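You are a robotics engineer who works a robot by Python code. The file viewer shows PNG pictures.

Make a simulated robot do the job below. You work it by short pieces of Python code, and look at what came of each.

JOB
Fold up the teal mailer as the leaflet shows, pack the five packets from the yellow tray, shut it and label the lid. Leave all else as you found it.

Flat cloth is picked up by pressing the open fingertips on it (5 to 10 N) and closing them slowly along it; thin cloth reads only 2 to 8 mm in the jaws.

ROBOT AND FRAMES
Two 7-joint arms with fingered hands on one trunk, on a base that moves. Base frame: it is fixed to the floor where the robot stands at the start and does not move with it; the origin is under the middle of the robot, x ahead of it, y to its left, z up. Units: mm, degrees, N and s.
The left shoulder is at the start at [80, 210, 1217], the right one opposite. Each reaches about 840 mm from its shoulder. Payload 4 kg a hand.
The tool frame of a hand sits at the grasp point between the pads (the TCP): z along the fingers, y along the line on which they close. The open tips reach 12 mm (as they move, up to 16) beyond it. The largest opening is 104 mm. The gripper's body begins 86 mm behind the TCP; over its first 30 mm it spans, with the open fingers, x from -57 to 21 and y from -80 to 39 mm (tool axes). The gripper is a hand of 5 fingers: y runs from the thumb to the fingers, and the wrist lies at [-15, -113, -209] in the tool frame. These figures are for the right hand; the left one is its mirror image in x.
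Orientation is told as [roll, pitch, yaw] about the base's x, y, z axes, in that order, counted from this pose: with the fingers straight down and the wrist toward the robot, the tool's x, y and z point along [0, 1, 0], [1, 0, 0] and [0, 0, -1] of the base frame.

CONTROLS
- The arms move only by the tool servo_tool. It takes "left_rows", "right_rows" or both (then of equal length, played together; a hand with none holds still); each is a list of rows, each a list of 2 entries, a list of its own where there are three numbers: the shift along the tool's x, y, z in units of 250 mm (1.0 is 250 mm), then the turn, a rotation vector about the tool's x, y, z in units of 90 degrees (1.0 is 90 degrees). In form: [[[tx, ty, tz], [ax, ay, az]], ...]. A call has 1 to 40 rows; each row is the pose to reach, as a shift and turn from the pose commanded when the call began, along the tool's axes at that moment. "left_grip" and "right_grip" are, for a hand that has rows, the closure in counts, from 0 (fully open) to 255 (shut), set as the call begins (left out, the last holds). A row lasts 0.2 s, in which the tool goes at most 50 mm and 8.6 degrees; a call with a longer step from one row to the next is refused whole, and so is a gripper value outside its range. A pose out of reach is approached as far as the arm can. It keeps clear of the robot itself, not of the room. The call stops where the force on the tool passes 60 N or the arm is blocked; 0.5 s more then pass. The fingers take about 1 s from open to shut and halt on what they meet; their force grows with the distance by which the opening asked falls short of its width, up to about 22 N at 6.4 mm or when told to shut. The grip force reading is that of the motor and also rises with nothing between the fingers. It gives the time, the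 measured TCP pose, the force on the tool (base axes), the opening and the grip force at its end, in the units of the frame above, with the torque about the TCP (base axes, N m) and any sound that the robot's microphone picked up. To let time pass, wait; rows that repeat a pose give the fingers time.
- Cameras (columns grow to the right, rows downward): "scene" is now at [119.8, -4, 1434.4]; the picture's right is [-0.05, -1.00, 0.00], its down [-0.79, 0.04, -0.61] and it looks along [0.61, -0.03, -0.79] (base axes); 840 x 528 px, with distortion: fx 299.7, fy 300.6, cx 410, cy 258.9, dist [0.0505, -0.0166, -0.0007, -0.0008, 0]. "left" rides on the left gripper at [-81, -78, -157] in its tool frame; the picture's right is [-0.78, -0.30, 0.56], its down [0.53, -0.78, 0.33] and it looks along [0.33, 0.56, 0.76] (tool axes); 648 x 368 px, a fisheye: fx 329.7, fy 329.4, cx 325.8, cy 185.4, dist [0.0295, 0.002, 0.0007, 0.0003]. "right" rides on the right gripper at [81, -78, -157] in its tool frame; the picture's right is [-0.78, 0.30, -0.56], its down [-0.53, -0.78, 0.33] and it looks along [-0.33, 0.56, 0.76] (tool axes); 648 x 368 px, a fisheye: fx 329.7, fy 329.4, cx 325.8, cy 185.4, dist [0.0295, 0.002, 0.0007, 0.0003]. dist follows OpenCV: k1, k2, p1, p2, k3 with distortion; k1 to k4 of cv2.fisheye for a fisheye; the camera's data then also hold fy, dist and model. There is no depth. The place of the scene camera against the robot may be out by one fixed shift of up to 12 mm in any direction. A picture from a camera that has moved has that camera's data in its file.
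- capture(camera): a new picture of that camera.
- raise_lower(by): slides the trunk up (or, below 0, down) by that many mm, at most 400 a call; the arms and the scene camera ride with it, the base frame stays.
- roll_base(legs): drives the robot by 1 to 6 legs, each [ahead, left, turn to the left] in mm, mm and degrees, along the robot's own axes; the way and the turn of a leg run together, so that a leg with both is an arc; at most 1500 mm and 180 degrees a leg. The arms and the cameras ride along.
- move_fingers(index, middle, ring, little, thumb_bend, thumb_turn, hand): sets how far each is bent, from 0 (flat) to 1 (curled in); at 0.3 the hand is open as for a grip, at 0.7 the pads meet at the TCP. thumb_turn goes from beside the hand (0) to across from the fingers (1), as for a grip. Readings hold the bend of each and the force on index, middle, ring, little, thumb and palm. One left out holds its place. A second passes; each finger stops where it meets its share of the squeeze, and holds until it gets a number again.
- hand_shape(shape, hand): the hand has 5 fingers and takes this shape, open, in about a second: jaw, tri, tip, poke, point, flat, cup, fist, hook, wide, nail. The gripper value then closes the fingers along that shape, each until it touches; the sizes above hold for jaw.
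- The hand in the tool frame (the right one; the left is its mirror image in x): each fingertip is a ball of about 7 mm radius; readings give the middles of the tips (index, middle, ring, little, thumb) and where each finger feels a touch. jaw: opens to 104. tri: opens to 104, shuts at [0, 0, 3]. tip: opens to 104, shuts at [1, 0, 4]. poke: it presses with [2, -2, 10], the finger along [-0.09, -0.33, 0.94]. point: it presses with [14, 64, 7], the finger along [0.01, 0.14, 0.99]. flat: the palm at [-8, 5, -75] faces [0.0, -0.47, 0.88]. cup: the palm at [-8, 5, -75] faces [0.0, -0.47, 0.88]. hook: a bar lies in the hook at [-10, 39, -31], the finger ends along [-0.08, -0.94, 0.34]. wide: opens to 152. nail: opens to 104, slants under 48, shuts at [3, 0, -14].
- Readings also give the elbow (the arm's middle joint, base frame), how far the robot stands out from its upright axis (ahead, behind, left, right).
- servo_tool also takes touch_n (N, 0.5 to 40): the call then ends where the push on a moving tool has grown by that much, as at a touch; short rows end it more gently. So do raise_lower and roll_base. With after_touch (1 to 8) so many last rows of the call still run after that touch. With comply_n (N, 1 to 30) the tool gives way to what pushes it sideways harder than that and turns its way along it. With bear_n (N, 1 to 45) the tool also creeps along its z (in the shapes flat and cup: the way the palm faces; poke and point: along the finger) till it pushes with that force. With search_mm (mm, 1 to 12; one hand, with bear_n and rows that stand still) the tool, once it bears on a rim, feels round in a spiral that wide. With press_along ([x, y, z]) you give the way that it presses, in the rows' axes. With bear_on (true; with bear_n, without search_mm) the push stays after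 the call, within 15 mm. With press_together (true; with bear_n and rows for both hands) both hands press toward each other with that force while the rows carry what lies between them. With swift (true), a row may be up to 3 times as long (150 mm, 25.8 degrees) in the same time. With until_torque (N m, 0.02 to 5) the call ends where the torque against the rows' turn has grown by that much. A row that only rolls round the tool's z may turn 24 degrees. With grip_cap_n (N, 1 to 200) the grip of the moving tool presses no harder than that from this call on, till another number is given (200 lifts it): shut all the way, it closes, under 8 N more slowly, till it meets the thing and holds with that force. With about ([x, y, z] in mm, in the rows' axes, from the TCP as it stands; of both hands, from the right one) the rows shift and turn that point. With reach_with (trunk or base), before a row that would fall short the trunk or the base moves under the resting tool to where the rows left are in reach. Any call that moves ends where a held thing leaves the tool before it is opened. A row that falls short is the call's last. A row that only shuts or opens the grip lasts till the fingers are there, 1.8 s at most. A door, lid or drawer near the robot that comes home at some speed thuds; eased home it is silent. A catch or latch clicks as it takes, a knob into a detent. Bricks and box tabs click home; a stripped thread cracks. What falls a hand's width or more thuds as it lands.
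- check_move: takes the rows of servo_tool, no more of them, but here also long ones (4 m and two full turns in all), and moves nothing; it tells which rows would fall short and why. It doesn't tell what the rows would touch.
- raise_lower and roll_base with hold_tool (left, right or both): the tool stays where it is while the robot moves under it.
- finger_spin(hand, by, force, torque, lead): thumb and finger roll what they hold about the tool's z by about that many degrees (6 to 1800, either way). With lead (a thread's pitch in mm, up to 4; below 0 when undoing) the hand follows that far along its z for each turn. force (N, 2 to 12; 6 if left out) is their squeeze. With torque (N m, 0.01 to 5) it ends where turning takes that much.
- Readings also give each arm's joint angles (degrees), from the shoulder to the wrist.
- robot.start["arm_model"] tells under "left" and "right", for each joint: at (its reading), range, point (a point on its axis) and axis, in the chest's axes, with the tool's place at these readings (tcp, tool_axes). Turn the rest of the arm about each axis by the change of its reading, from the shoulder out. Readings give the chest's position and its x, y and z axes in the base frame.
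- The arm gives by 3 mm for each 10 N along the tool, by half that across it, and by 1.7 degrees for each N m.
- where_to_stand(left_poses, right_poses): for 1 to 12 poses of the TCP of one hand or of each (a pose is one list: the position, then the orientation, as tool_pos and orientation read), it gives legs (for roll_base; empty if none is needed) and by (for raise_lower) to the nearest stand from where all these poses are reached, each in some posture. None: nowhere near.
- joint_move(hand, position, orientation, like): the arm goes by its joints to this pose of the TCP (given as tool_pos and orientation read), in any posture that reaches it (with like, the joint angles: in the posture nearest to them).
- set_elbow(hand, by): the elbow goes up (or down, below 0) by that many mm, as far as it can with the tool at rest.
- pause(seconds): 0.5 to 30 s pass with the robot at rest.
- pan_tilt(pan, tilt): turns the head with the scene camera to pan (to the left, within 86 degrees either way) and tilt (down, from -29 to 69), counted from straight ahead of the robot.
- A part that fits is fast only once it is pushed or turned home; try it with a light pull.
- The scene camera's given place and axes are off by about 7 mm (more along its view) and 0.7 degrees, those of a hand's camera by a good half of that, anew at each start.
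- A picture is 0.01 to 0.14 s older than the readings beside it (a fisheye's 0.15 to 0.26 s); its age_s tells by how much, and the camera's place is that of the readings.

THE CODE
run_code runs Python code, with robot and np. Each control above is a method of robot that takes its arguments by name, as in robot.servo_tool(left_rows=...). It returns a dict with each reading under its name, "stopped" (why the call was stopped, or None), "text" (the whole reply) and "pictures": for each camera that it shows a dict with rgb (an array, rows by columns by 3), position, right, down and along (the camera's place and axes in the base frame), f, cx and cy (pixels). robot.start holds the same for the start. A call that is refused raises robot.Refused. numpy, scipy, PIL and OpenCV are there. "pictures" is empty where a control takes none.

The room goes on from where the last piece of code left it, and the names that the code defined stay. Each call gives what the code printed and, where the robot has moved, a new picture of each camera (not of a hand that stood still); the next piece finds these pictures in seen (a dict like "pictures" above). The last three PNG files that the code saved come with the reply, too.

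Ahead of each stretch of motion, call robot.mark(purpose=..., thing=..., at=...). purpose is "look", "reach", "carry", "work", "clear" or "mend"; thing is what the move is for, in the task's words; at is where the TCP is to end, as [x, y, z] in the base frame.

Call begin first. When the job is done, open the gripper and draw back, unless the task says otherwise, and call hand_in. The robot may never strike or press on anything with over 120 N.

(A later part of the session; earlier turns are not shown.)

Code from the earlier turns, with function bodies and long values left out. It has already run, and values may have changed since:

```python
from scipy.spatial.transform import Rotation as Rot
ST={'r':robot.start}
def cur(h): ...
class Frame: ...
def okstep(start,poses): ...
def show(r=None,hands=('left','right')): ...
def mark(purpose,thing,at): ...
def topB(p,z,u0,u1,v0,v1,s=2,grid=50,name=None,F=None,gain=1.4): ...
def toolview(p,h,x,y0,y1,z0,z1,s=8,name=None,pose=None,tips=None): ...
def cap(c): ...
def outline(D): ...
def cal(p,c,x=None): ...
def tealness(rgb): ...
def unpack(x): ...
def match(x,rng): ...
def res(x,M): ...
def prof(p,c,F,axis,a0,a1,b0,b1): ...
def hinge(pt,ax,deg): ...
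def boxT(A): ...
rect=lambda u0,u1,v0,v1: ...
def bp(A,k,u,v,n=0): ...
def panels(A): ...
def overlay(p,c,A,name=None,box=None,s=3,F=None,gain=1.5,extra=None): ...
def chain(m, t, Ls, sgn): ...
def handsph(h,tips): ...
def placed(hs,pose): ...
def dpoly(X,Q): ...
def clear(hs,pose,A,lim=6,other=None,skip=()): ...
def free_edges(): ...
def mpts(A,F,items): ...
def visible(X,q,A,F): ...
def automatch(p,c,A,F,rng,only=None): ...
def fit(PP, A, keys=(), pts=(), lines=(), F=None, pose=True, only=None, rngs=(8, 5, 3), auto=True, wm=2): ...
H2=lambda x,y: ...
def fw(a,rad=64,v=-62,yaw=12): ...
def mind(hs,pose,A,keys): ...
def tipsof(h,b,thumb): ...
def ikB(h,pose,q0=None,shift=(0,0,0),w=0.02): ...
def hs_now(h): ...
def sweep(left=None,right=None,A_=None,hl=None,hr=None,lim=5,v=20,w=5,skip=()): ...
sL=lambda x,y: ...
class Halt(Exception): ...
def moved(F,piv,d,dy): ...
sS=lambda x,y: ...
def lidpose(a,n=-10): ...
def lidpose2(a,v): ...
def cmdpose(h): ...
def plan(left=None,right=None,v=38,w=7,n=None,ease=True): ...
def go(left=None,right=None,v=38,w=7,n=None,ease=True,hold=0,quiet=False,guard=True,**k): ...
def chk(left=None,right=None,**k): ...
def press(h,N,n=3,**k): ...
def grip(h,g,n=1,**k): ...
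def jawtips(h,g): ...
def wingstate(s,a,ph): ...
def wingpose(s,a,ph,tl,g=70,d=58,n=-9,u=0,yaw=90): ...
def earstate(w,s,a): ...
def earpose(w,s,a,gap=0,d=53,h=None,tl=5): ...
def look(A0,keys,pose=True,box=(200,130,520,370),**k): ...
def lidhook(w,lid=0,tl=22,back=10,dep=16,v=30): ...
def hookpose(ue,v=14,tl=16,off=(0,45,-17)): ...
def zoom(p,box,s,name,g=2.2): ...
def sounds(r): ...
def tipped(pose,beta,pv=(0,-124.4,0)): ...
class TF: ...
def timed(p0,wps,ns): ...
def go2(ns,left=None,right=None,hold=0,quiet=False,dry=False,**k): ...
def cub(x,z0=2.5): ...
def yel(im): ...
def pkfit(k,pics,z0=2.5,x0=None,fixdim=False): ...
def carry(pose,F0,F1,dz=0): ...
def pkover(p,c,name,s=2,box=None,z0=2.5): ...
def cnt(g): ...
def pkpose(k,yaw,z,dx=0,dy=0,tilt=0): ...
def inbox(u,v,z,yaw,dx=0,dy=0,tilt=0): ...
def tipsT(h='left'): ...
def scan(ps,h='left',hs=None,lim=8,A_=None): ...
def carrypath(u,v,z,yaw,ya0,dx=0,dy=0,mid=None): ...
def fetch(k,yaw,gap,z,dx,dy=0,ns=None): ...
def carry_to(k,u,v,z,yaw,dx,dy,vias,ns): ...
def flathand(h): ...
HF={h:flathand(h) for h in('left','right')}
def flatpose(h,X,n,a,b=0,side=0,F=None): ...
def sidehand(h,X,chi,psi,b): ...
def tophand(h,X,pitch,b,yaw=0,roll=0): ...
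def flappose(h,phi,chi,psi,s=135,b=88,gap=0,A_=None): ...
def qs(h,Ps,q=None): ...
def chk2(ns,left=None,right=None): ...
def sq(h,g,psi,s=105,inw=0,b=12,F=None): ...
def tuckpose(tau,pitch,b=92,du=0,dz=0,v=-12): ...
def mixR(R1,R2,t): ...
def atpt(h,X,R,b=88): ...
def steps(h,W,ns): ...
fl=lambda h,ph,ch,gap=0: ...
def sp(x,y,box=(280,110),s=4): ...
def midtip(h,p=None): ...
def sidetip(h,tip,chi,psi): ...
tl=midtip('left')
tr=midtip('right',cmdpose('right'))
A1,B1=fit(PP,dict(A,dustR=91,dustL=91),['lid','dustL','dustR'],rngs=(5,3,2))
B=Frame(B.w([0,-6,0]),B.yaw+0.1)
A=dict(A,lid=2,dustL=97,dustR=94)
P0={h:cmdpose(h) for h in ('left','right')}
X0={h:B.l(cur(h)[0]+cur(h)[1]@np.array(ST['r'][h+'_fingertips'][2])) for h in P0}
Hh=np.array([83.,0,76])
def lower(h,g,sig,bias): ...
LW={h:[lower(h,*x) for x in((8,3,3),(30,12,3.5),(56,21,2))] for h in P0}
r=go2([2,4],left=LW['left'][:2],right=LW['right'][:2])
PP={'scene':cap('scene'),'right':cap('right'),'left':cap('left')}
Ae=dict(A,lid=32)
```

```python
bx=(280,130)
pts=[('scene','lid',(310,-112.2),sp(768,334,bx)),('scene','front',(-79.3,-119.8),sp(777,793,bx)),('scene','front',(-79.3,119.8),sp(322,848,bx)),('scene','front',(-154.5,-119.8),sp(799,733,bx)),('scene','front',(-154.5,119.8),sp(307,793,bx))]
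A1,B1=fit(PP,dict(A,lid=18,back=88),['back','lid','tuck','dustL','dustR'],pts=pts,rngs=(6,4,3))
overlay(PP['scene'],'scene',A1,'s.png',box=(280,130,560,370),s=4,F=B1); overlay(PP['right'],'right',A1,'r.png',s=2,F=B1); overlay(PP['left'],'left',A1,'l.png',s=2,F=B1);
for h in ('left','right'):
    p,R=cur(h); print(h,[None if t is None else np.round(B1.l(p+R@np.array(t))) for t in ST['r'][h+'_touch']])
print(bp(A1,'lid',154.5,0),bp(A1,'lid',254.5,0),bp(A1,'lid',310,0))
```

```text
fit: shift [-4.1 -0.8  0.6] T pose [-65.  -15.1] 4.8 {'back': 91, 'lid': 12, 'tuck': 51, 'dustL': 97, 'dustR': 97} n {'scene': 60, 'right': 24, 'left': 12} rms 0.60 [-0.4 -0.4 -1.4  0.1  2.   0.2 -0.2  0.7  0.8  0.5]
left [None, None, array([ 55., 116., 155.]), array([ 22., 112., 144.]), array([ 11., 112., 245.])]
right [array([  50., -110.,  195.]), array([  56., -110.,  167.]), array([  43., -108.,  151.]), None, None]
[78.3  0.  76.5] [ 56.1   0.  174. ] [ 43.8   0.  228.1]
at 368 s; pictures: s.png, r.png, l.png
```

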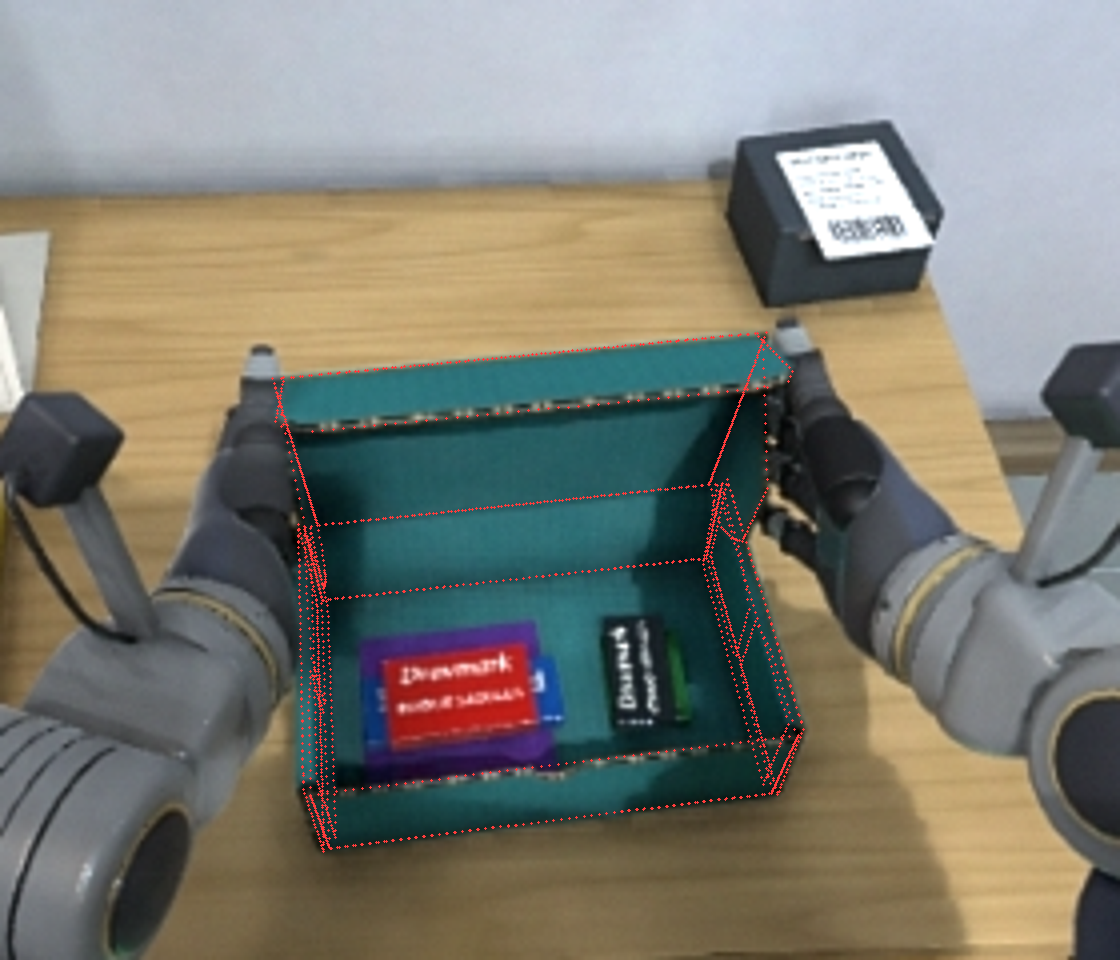

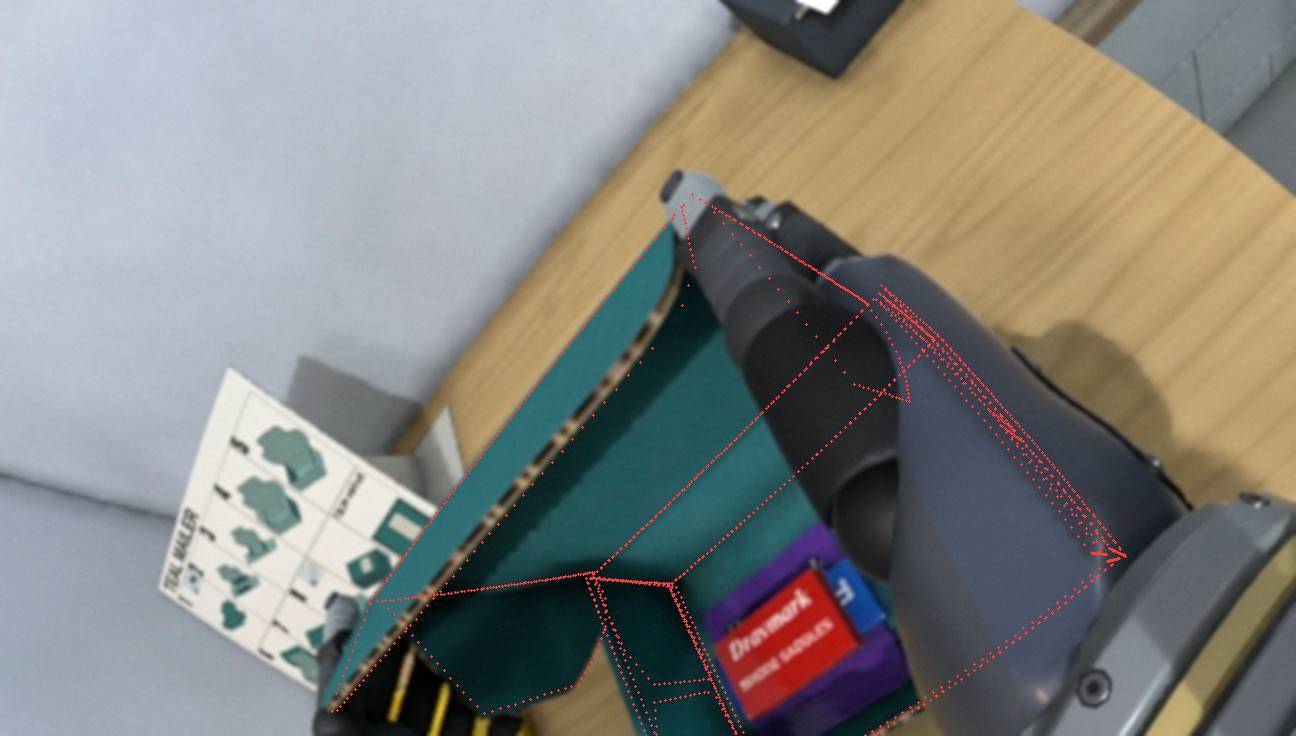

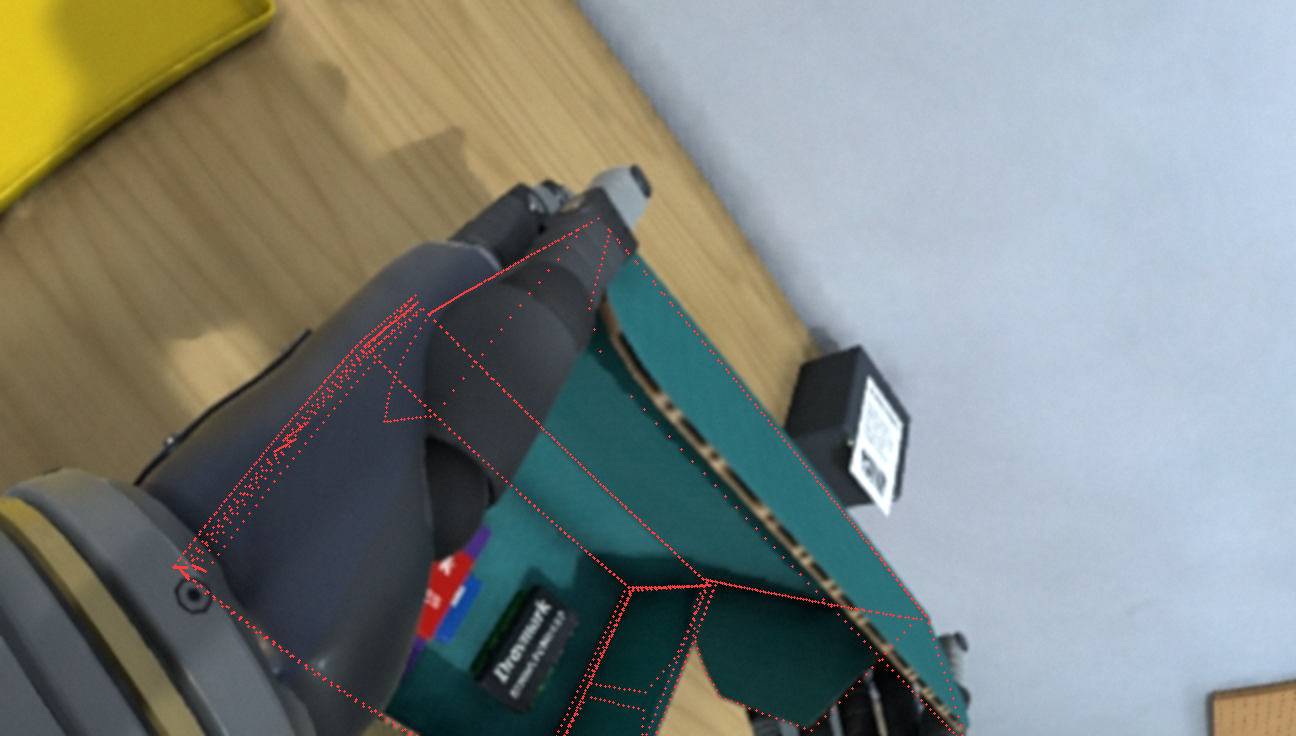

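```python
B=B1; A=dict(A1)
P0={h:cmdpose(h) for h in ('left','right')}
X0={'left':np.array([55.,116,158]),'right':np.array([52.,-110,163])}; Hh=np.array([79.,0,76])
LW={h:[lower(h,*x) for x in((20,8,0),(42,15,-1))] for h in P0}
for h in P0:
    for g,p in zip((20,42),LW[h]):
        q,e=ikB(h,p); print(h,g,np.round(B.l(p[0])),clear(HF[h],p,dict(A,lid=A['lid']+g),lim=20,skip=('lid','dustL','dustR','tuck')),np.round(q),round(e,1))
r=go2([3,4],left=LW['left'],right=LW['right'])
PP={'scene':cap('scene'),'right':cap('right'),'left':cap('left')}
A1,B1=fit(PP,dict(A,lid=48),['back','lid','tuck'],rngs=(8,5,3))
overlay(PP['scene'],'scene',A1,'s.png',box=(280,150,560,390),s=4,F=B1); overlay(PP['right'],'right',A1,'r.png',s=2,F=B1); overlay(PP['left'],'left',A1,'l.png',s=2,F=B1);
```

```text
left 20 [-29.  45. 193.] {} [ -1. -18. -22. 127.  -7. -36.  99.] 0.0
left 42 [-58.  45. 162.] {'earFL:little3': 19, 'sideL:little2': 18, 'sideL:little3': 15, 'stripL:little2': 18, 'stripL:little3': 14, 'innerL:little2': 18, 'innerL:little3': 14} [ -2. -30. -21. 122. -12. -13.  98.] 0.0
right 20 [-42. -42. 186.] {} [ 27. -22. -21. 127.  43. -49.  47.] 0.0
right 42 [-71. -42. 153.] {'front:little1': 19, 'front:palm': 20, 'earFR:little1': 17, 'earFR:little2': 11, 'earFR:little3': 8, 'sideR:little1': 15, 'sideR:little2': 11, 'sideR:little3': 8, 'stripR:little1': 14, 'stripR:little2': 9, 'stripR:little3': 5, 'innerR:little1': 14, 'innerR:little2': 9, 'innerR:little3': 5} [ 29. -33. -16. 121.  69. -43.  13.] 0.0
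t 369.8 stopped: None
left B [-58.5  47.1 164.7] rpyB [-85.4   9.4  30.5] F [-0.5  7.2  1.9] gap 96.4 ff [0.0, 1.0, 4.0, 0.0, 2.3, 0.0]
   idx [ 12.2 116.5 162.8] mid [ 20.8 117.5 138.9] thumb [-26.5 116.8 197.4] q [ -1. -32. -22. 122. -12. -12.  95.]
right B [-71.7 -44.5 153.2] rpyB [ 85.7   9.2 -31.6] F [ 0.7 -6.4  2.2] gap 0.0 ff [1.9, 3.0, 1.0, 0.0, 0.0, 0.0]
   idx [  -0.8 -117.8  149.7] mid [   5.9 -115.5  125.4] thumb [ -40.3 -114.7  188. ] q [ 23. -34. -13. 122.  70. -40.  14.]
  >> left_touch: [-, [12.1, 100.6, -17.7], [33.2, 95.5, -19.4], -, [-32.9, 6.5, -65.6]]
  >> right_touch: [[12.2, 95.8, -20.5], [-10.8, 103.1, -15.6], [-32.3, 93.8, -16.3], -, -]
fit: shift [-3.8 -0.3  0.4] T pose [-68.8 -15.8] 5.1 {'back': 95, 'lid': 37, 'tuck': 93} n {'scene': 68, 'right': 9, 'left': 0} rms 0.22 []
at 370 s; pictures: scene, right, left, s.png, r.png, l.png
```

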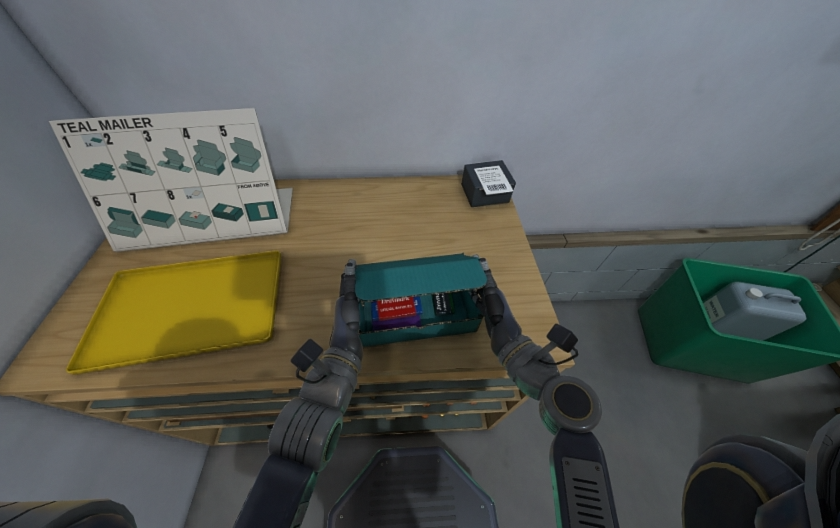

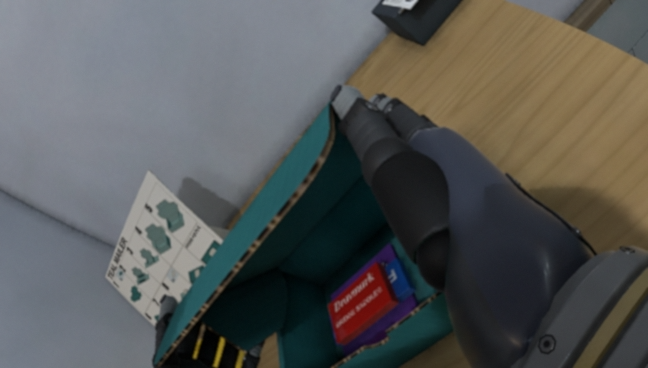

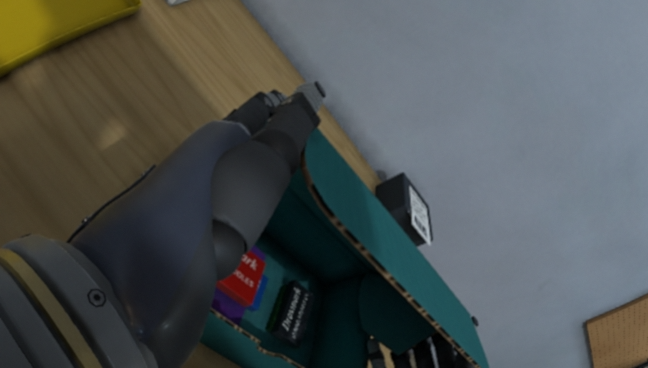

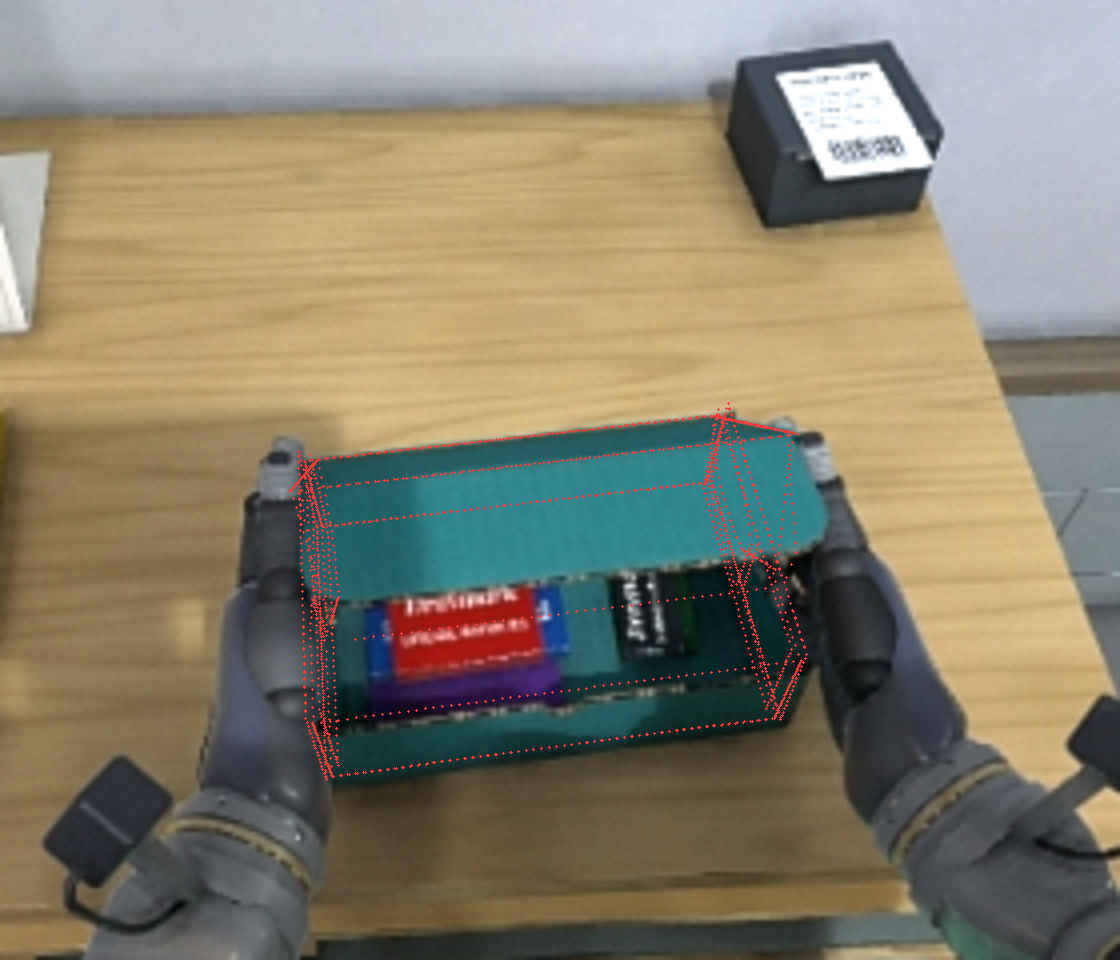

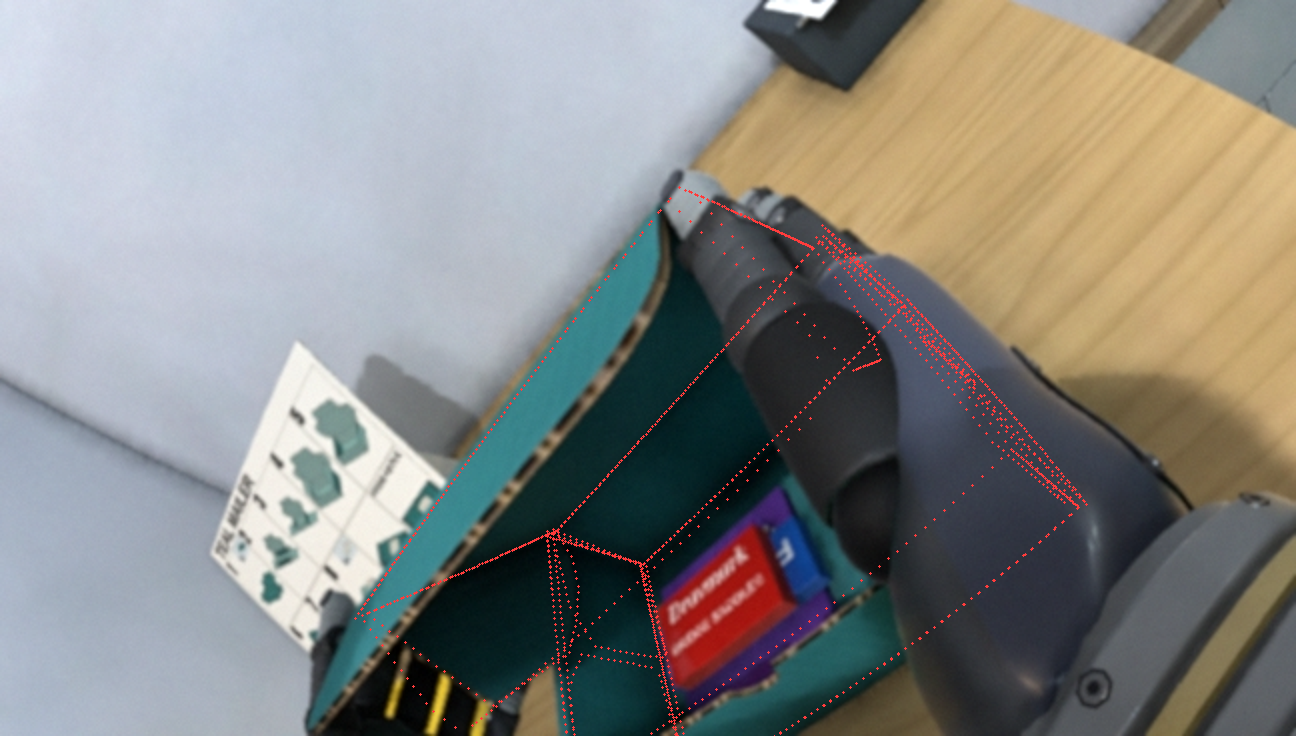

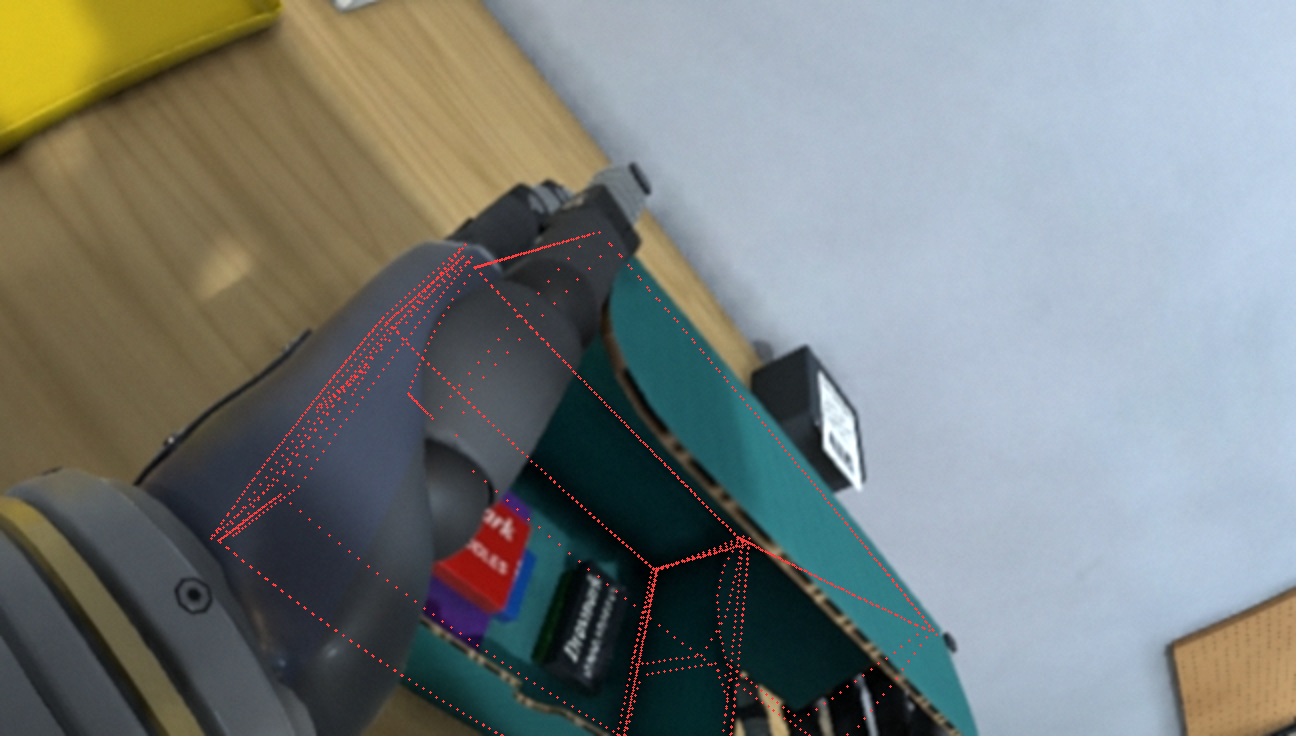

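```python
bx=(280,150)
pts=[('scene','lid',(310,-112.2),sp(794,433,bx)),('scene','lid',(310,112.2),sp(297,487,bx)),('scene','front',(-79.3,-119.8),sp(786,725,bx)),('scene','front',(-79.3,119.8),sp(333,787,bx)),('scene','lid',(154.5,-112.2),sp(727,416,bx))]
lines=[('scene','front',(-154.5,-119.8),(-154.5,119.8),sp(450,712,bx)),('scene','front',(-154.5,-119.8),(-154.5,119.8),sp(700,685,bx)),
 ('scene','tuck',(378,-92),(378,92),sp(400,596,bx)),('scene','tuck',(378,-92),(378,92),sp(720,561,bx)),
 ('right','front',(-154.5,-119.8),(-154.5,119.8),(415,312)),('left','front',(-154.5,-119.8),(-154.5,119.8),(225,320)),('right','tuck',(378,-92),(378,92),(250,255)),('left','tuck',(378,-92),(378,92),(400,291))]
A1,B1=fit(PP,dict(A,lid=41,tuck=50),['back','lid','tuck','front'],pts=pts,lines=lines,auto=False,rngs=(3,))
overlay(PP['scene'],'scene',A1,'s.png',box=(280,150,560,390),s=4,F=B1); overlay(PP['right'],'right',A1,'r.png',s=2,F=B1,gain=2.5); overlay(PP['left'],'left',A1,'l.png',s=2,F=B1,gain=2.5);
```

```text
fit: shift [-10.4  -3.8  -0.5] T pose [-75.1 -19.7] 4.3 {'back': 89, 'lid': 43, 'tuck': 37, 'front': 88} n {'scene': 0, 'right': 0, 'left': 0} rms 1.80 [ 3.   0.5 -0.1 -0.3 -0.9  1.8  0.9 -0.5 -1.7  0.1  0.6  0.2 -0.5 -0.3 -0.7  0.2 -0.4  1.2]
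at 370 s; pictures: s.png, r.png, l.png
```

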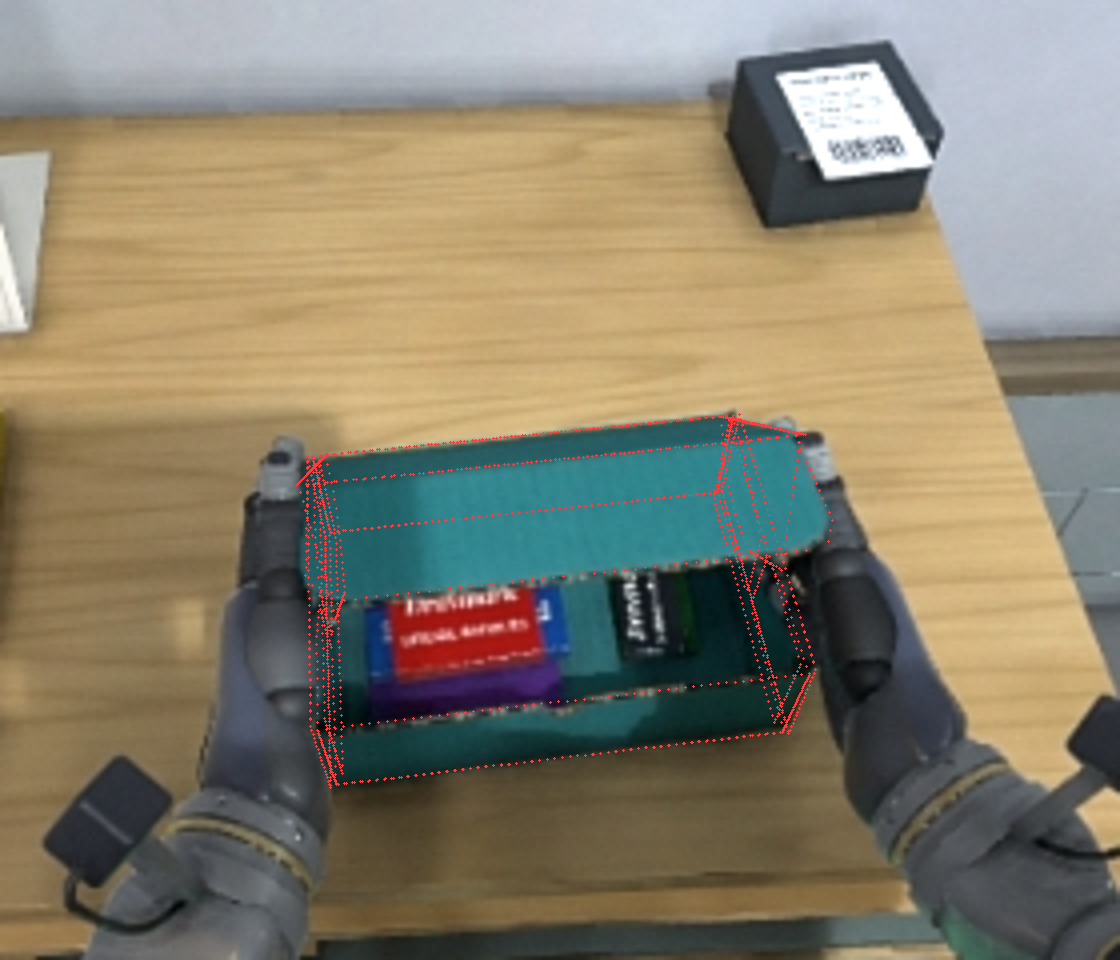

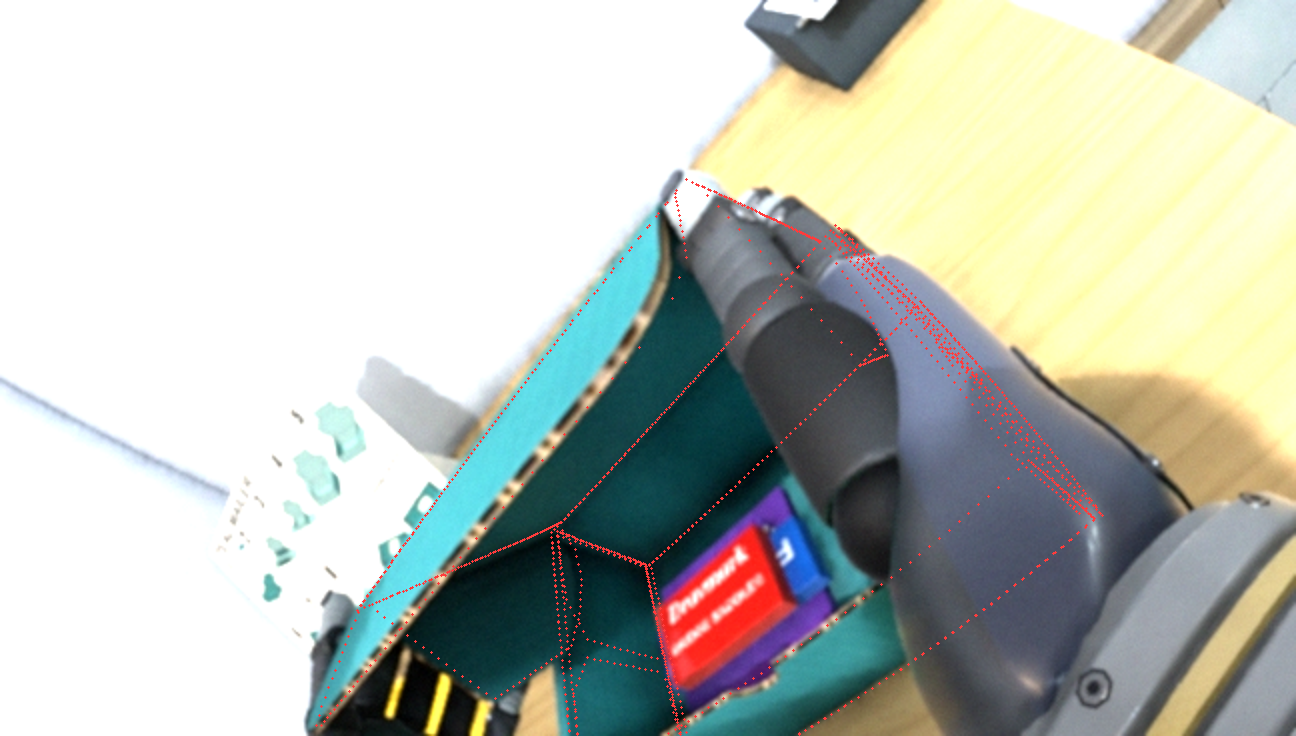

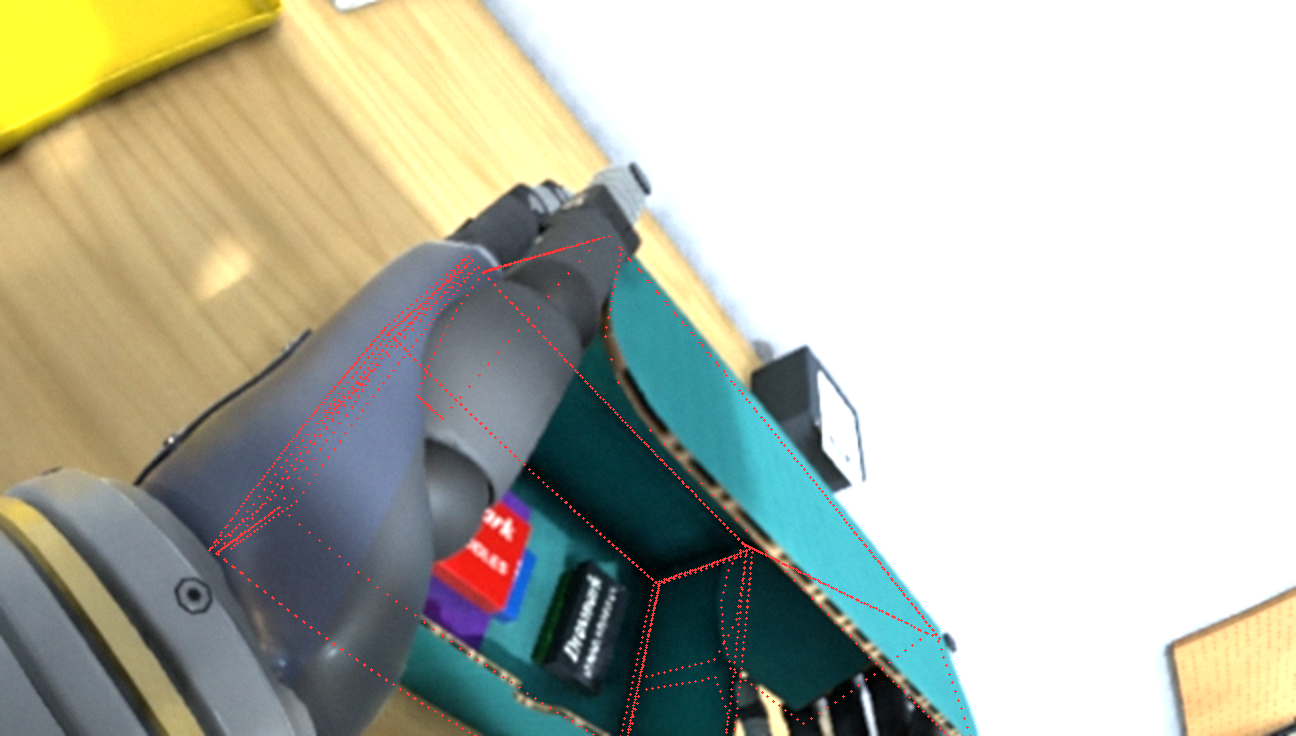

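```python
B=Frame(B1.w([0,1.5,0]),B1.yaw+0.2); A=dict(A1,tuck=50,dustL=92,dustR=100)
def tipsB(h,p=None):
    p=p or cur(h); return B.l(p[0]+np.array(ST['r'][h+'_fingertips'])@p[1].T)
Hh=bp(A,'lid',154.5,0); d=bp(A,'lid',255.5,0)-Hh; d/=np.linalg.norm(d); no=np.array([d[2],0,-d[0]]); print(Hh,d,no)
for h in ('left','right'):
    X=tipsB(h); print(h,np.round(np.c_[(X-Hh)@d,(X-Hh)@no,X[:,1]]))
    p,R=cur(h); print([None if t is None else np.round([(B.l(p+R@np.array(t))-Hh)@d,(B.l(p+R@np.array(t))-Hh)@no,B.l(p+R@np.array(t))[1]]) for t in ST['r'][h+'_touch']])
print({k:v for k,v in robot.start['arm_model']['right'].items() if k!='joints'} if isinstance(robot.start['arm_model']['right'],dict) else None)
def AL(th,tau=50): return dict(A,lid=180-A['back']-th,tuck=tau)
for dz in (0,120):
  for yaw,pit in ((30,20),(45,20),(55,15),(45,35),(60,30)):
    out=[]
    for th,tau in ((42,56),(30,90),(18,105)):
        X=bp(AL(th,tau),'tuck',310+45,10,-8)
        p=tophand('right',X-[0,0,7.5],pit,0,yaw); q,e=ikB('right',p,shift=(0,0,dz)); out.append((np.round(q),round(float(e),1)))
    print(dz,yaw,pit,*out)
```

```text
[80.5  0.  76.5] [-0.7  0.   0.7] [0.7 0.  0.7]
left [[103.  14. 119.]
 [ 80.   5. 120.]
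 [ 74. -20. 118.]
 [ 81. -53. 118.]
 [155.   9. 119.]]
[None, array([ 82.,   0., 115.]), array([ 73., -20., 114.]), None, array([193., -28., 109.])]
right [[ 101.   -3. -116.]
 [  79.  -15. -113.]
 [  75.  -37. -110.]
 [  80.  -69. -110.]
 [ 156.   -7. -113.]]
[array([ 102.,   -1., -110.]), array([  81.,  -14., -109.]), array([  74.,  -36., -104.]), None, None]
{'at': [-20.49, 24.56, 6.56, 116.83, -11.23, -104.53, 7.2], 'range': [[-107.0, 107.0], [-66.0, 124.0], [-147.0, 147.0], [2.0, 147.0], [-164.0, 164.0], [-115.0, 115.0], [-172.0, 172.0]], 'point': [[77.3, -210.3, 70.2], [77.4, -210.3, 0.2], [112.6, -197.2, -81.6], [177.1, -170.8, -280.7], [221.0, -163.7, -193.3], [346.2, -139.0, -34.2], [388.5, -138.9, -89.9]], 'axis': [[0.0021, 0.0002, -1.0], [0.3501, -0.9367, 0.0005], [0.3912, 0.1457, -0.9087], [0.2506, -0.9669, -0.0472], [0.6137, 0.121, 0.7802], [0.1, -0.9921, 0.0752], [0.6042, 0.0005, -0.7968]], 'slides': [False, False, False, False, False, False, False], 'tcp': [460.3, -123.8, -243.0], 'tool_axes': [[-0.0001, 1.0, 0.0006], [1.0, 0.0001, 0.003], [0.003, 0.0006, -1.0]]}
0 30 20 (array([ -0., -15., -23., 147.,   4., -89., -12.]), 2.9) (array([ -1., -31., -18., 141.,   7., -68., -22.]), 0.0) (array([ -1., -34., -15., 134.,  10., -59., -26.]), 0.0)
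0 45 20 (array([  14.,   -5.,  -14.,  142.,   32., -102.,  -33.]), 0.0) (array([  3., -19.,  -3., 136.,  32., -85., -43.]), 0.0) (array([  0., -23.,  -1., 130.,  33., -76., -48.]), 0.0)
0 55 15 (array([  20.,   -4.,   -9.,  135.,   48., -103.,  -47.]), 0.0) (array([ 10., -14.,   1., 129.,  47., -91., -59.]), 0.0) (array([  7., -17.,   3., 122.,  47., -84., -65.]), 0.0)
0 45 35 (array([  39.,   32.,  -57.,  137.,   45., -115.,    6.]), 0.0) (array([  13.,    2.,  -26.,  136.,   19., -111.,  -24.]), 0.0) (array([   8.,   -6.,  -19.,  131.,   17., -101.,  -31.]), 0.0)
0 60 30 (array([-107.,  -66.,   90.,  132.,   77.,  -69.,   -7.]), 14.9) (array([  22.,    4.,  -22.,  129.,   36., -111.,  -45.]), 0.0) (array([  16.,   -2.,  -15.,  124.,   32., -103.,  -52.]), 0.0)
120 30 20 (array([ -1., -36., -14., 130.,  12., -54., -28.]), 0.0) (array([ -3., -37., -11., 120.,  17., -43., -33.]), 0.0) (array([ -4., -35., -10., 112.,  20., -37., -36.]), 0.0)
120 45 20 (array([ -2., -26.,   1., 127.,  34., -70., -50.]), 0.0) (array([ -6., -28.,   3., 117.,  38., -59., -57.]), 0.0) (array([ -7., -27.,   3., 109.,  41., -54., -62.]), 0.0)
120 55 15 (array([  4., -19.,   5., 119.,  48., -80., -68.]), 0.0) (array([  1., -22.,   7., 109.,  51., -70., -76.]), 0.0) (array([  2., -20.,   6., 101.,  53., -66., -82.]), 0.0)
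120 45 35 (array([  5., -10., -16., 129.,  16., -95., -34.]), 0.0) (array([  0., -17., -10., 122.,  16., -81., -39.]), 0.0) (array([ -1., -18.,  -9., 115.,  17., -73., -42.]), 0.0)
120 60 30 (array([ 13.,  -6., -11., 122.,  31., -99., -56.]), 0.0) (array([  7., -12.,  -5., 115.,  31., -87., -63.]), 0.0) (array([  6., -12.,  -4., 107.,  31., -81., -67.]), 0.0)
at 370 s; pictures: none, as the robot has not moved
```

```python
def lidfr(th):
    d=np.array([-np.cos(np.radians(th)),0,np.sin(np.radians(th))]); return d,np.array([d[2],0,-d[0]])
def lidhand(th,s,v,yaw,pit,dn=0,roll=0,Hh_=None):
    d,no=lidfr(th); a=-d*np.cos(np.radians(yaw))+np.array([0,-1.,0])*np.sin(np.radians(yaw)); n=-no
    c,s_=np.cos(np.radians(pit)),np.sin(np.radians(pit)); a2=c*a+s_*n; n2=c*n-s_*a
    n2=Rot.from_rotvec(np.radians(roll)*a2).apply(n2)
    R=flatpose('left',[0,0,0],n2,a2)[1]
    tip=(Hh if Hh_ is None else Hh_)+s*d+[0,v,0]+(1.35+7+dn)*no
    return B.w(tip)-R@np.array([10.5,105.5,-19]),R
th0=180-A['back']-A['lid']; print(th0)
PL=cmdpose('left'); K=Hh+82*d+[0,113.5,0]+1.35*no
def rolled(phi,x,spin=0):
    Rr=Rot.from_rotvec(np.radians(phi)*d).as_matrix()
    if (Rr@[0,-1,0])@no>0: Rr=Rr.T
    Rs=Rot.from_rotvec(np.radians(spin)*np.array([0,1.,0])).as_matrix()
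    M=B.R@Rr@Rs@B.R.T
    return B.w(K+x*(Rr@no))+M@(PL[0]-B.w(K)),M@PL[1]
def lidco(X,th): d,no=lidfr(th); return np.round(np.c_[(X-Hh)@d,(X-Hh)@no,X[:,1]])
q=None
for phi,x,sp_ in ((0,0,0),(25,2,4),(50,10,10),(75,28,15),(98,50,18)):
    p=rolled(phi,x,sp_); q,e=ikB('left',p,q); print(phi,np.round(B.l(p[0])),np.round(q),round(e,1),lidco(tipsB('left',p),th0).tolist(),'wrist',np.round(B.l(p[0]+p[1]@[15,-113,-209])))
for yw in (40,55,70):
    q2=q
    for th in (47,30,15,0):
        p=lidhand(th,75,55,yw,10); q2,e=ikB('left',p,q2); print(yw,th,np.round(B.l(p[0])),np.round(q2),round(e,1),lidco(tipsB('left',p),th).tolist() if th==47 else '')
```

```text
48.00981605149457
0 [-47.  46. 164.] [ -2. -30. -21. 122. -10. -13.  96.] 0.0 [[101.0, 14.0, 116.0], [78.0, 4.0, 116.0], [72.0, -20.0, 115.0], [79.0, -53.0, 114.0], [153.0, 9.0, 116.0]] wrist [-249.  171.  185.]
25 [-63.  66. 154.] [-16. -23.   6. 129.  33. -44.  50.] 0.0 [[100.0, 17.0, 109.0], [77.0, 7.0, 114.0], [74.0, -17.0, 123.0], [83.0, -46.0, 136.0], [152.0, 16.0, 110.0]] wrist [-215.  232.  232.]
50 [-68.  82. 153.] [-12.  -2.  11. 129.  32. -86.  37.] 0.0 [[99.0, 20.0, 95.0], [77.0, 11.0, 106.0], [76.0, -6.0, 125.0], [89.0, -26.0, 148.0], [150.0, 23.0, 92.0]] wrist [-164.  245.  298.]
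75 [-71.  87. 153.] [ -12.   18.    3.  123.   22. -112.   27.] 0.0 [[97.0, 15.0, 70.0], [77.0, 12.0, 85.0], [78.0, 4.0, 110.0], [93.0, -4.0, 138.0], [148.0, 18.0, 62.0]] wrist [-120.  209.  352.]
98 [-78.  88. 148.] [  20.   37.  -48.  116.   35. -115.   37.] 0.0 [[96.0, -6.0, 46.0], [77.0, -3.0, 62.0], [79.0, -1.0, 87.0], [96.0, 3.0, 116.0], [147.0, -7.0, 35.0]] wrist [-101.  152.  376.]
40 47 [-56. 107. 160.] [  26.   38.  -36.  103.   58. -111.   18.] 0.0 [[98.0, 11.0, 45.0], [74.0, 9.0, 54.0], [68.0, 10.0, 79.0], [73.0, 16.0, 111.0], [149.0, 20.0, 53.0]]
40 30 [-74. 107. 116.] [  33.   18.  -41.  118.   40. -101.    2.] 0.0 
40 15 [-79. 107.  75.] [ 33.  -6. -36. 124.  25. -85. -24.] 0.0 
40 0 [-73. 107.  34.] [ 30. -24. -26. 121.  30. -60. -51.] 0.0 
55 47 [-45. 126. 148.] [  29.   36.  -31.   93.   67. -110.   -1.] 0.0 [[100.0, 11.0, 52.0], [75.0, 9.0, 54.0], [62.0, 10.0, 76.0], [58.0, 16.0, 108.0], [147.0, 20.0, 72.0]]
55 30 [-60. 126. 108.] [  35.   20.  -34.  107.   55. -102.  -17.] 0.0 
55 15 [-64. 126.  71.] [ 38.   4. -32. 114.  45. -92. -38.] 0.0 
55 0 [-57. 126.  34.] [ 39. -11. -27. 113.  44. -78. -64.] 0.0 
70 47 [-31. 140. 133.] [  28.   37.  -27.   79.   75. -111.  -19.] 0.0 [[100.0, 11.0, 58.0], [75.0, 9.0, 54.0], [57.0, 10.0, 72.0], [45.0, 16.0, 102.0], [140.0, 20.0, 90.0]]
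70 30 [-42. 140.  98.] [  33.   26.  -28.   92.   66. -105.  -33.] 0.0 
70 15 [-44. 140.  65.] [ 37.  15. -29.  99.  59. -98. -50.] 0.0 
70 0 [-37. 140.  34.] [ 39.   4. -27. 102.  55. -89. -70.] 0.0
at 370 s; pictures: none, as the robot has not moved
```

```python
HL2=(HF['left'][0].copy(),HF['left'][1])
for i,nm in enumerate(HL2[1]):
    if nm[-1] in '12' and not nm.startswith('thumb'): HL2[0][i,3]=6.5
    if nm=='palm': HL2[0][i,3]-=7
def implied(hs,p,tau=50):
    X,rad,N=placed(hs,p); Xb=B.l(X)
    for th in np.arange(10,62,0.25):
        dd=dpoly(Xb,panels(AL(th,tau))['lid'])-rad-1.3
        if dd.min()<0: i=dd.argmin(); return th,N[i],lidco(Xb[i:i+1],th)[0].tolist()
    return None
def swing(p,g):
    M=B.R@Rot.from_euler('y',-g,degrees=True).as_matrix()@B.R.T; o=B.w(Hh); return o+M@(p[0]-o),M@p[1]
def shiftB(p,x): return p[0]+B.R@np.array(x,float),p[1]
LW=[rolled(25,1,2),swing(shiftB(rolled(52,10,5),[0,1,0]),1),swing(shiftB(rolled(78,30,6),[0,3,0]),5),lidhand(36,76,60,45,8)]
ns=[4,4,4,4]; steps('left',LW,ns)
ps=go2(ns,left=LW,dry=True); q=None
for p in ps['left']:
    q,e=ikB('left',p,q); print(implied(HL2,p),np.round(q),clear(HL2,p,AL(40),lim=10,skip=('lid','dustL'),other=(HF['right'],cur('right'))))
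```

```text
[(4, np.float64(2.7)), (8, np.float64(6.6)), (10, np.float64(8.2)), (8, np.float64(7.6)), (7, np.float64(6.7)), (7, np.float64(6.9)), (6, np.float64(6.9)), (5, np.float64(6.7)), (5, np.float64(6.9)), (4, np.float64(7.2)), (4, np.float64(6.7)), (4, np.float64(5.7)), (5, np.float64(6.7)), (6, np.float64(7.9)), (6, np.float64(6.6)), (2, np.float64(2.8))]
(np.float64(13.25), np.str_('little3'), [94.0, 3.0, 120.0]) [ -8. -29. -15. 123.  -6. -15.  93.] {'tuck:thumb2': 7, 'tuck:index1': 2, 'tuck:thumb1': 1, 'tuck:palm': 1, 'other:flange-flange': 181}
(np.float64(29.5), np.str_('ring3'), [86.0, 2.0, 121.0]) [-23. -28.  -1. 125.   5. -20.  85.] {'tuck:index1': 6, 'tuck:thumb1': 6, 'tuck:palm': 5, 'other:flange-flange': 194}
(np.float64(39.75), np.str_('middle2'), [105.0, 1.0, 120.0]) [-36. -28.  14. 127.  19. -26.  73.] {'tuck:index1': 10, 'tuck:palm': 10, 'other:thumb1-thumb1': 207}
(np.float64(40.75), np.str_('middle3'), [94.0, 7.0, 118.0]) [-45. -28.  26. 128.  30. -33.  63.] {'other:thumb3-palm': 210}
(np.float64(42.0), np.str_('middle3'), [94.0, 7.0, 118.0]) [-49. -27.  35. 128.  37. -42.  55.] {'other:thumb3-palm': 208}
(np.float64(43.0), np.str_('middle3'), [94.0, 7.0, 117.0]) [-53. -23.  43. 129.  42. -53.  48.] {'other:thumb3-thumb3': 205}
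(np.float64(43.75), np.str_('middle3'), [94.0, 8.0, 116.0]) [-56. -18.  51. 128.  44. -64.  40.] {'other:thumb3-thumb3': 202}
(np.float64(44.0), np.str_('middle3'), [94.0, 8.0, 114.0]) [-57. -10.  57. 128.  43. -76.  33.] {'other:thumb3-thumb3': 197}
(np.float64(43.0), np.str_('middle2'), [105.0, 7.0, 116.0]) [-56.  -2.  59. 127.  38. -88.  25.] {'other:thumb3-thumb3': 190}
(np.float64(42.0), np.str_('middle2'), [112.0, 7.0, 114.0]) [-54.   6.  58. 127.  32. -97.  17.] {'other:thumb3-palm': 182}
(np.float64(40.25), np.str_('ring3'), [74.0, 8.0, 114.0]) [ -51.   10.   55.  126.   27. -103.   10.] {'tuck:index1': 7, 'tuck:palm': 8, 'other:thumb3-palm': 174}
(np.float64(40.0), np.str_('ring3'), [84.0, 8.0, 114.0]) [ -49.   14.   53.  124.   25. -107.    3.] {'tuck:index1': 5, 'tuck:palm': 6, 'other:thumb3-palm': 169}
(np.float64(40.0), np.str_('ring3'), [87.0, 9.0, 111.0]) [ -45.   17.   52.  121.   24. -111.   -5.] {'tuck:index1': 5, 'tuck:thumb2': 7, 'tuck:palm': 4, 'tuck:thumb3': 8, 'other:thumb3-palm': 165}
(np.float64(40.0), np.str_('middle3'), [91.0, 9.0, 81.0]) [ -37.   20.   45.  117.   25. -115.  -12.] {'tuck:index1': 4, 'tuck:thumb2': 4, 'tuck:palm': 3, 'tuck:thumb3': 4, 'other:index3-middle2': 158}
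(np.float64(37.5), np.str_('middle3'), [76.0, 8.0, 63.0]) [ -17.   19.   22.  114.   33. -115.  -12.] {'tuck:index1': 4, 'tuck:thumb2': 2, 'tuck:palm': 4, 'tuck:thumb3': 1, 'other:index3-middle2': 152}
(np.float64(36.25), np.str_('middle3'), [76.0, 8.0, 60.0]) [  -9.   20.   14.  112.   36. -115.  -12.] {'tuck:index1': 4, 'tuck:thumb2': 0, 'tuck:palm': 4, 'tuck:thumb3': -1, 'other:index3-middle2': 150}
at 370 s; pictures: scene
```

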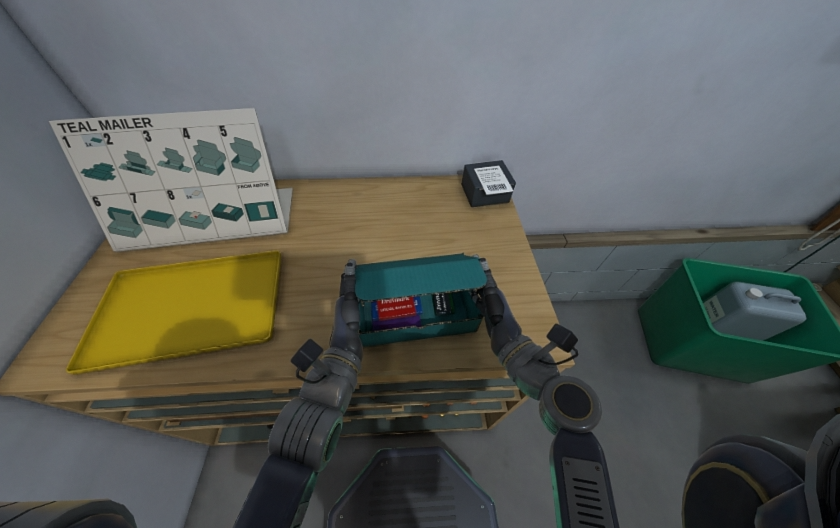

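```python
mark('work','lid of the mailer',LW[-1][0])
r=go2([4,4],left=LW[:2]); show(r,['right'])
PP={'scene':cap('scene'),'right':cap('right'),'left':cap('left')}
overlay(PP['scene'],'scene',AL(45),'s.png',box=(280,150,560,390),s=4); overlay(PP['right'],'right',AL(45),'r.png',s=2,gain=2); overlay(PP['left'],'left',AL(45),'l.png',s=2,gain=2);
```

```text
Traceback (most recent call last):
  File "code171", line 2, in <module>
    r=go2([4,4],left=LW[:2]); show(r,['right'])
  File "code101", line 11, in go2
    for h in ps: assert okstep(cmdpose(h),ps[h]),'step too long '+h
                        ~~~~~~^^^^^^^^^^^^^^^^^^
AssertionError: step too long left
at 370 s; pictures: none, as the robot has not moved
```

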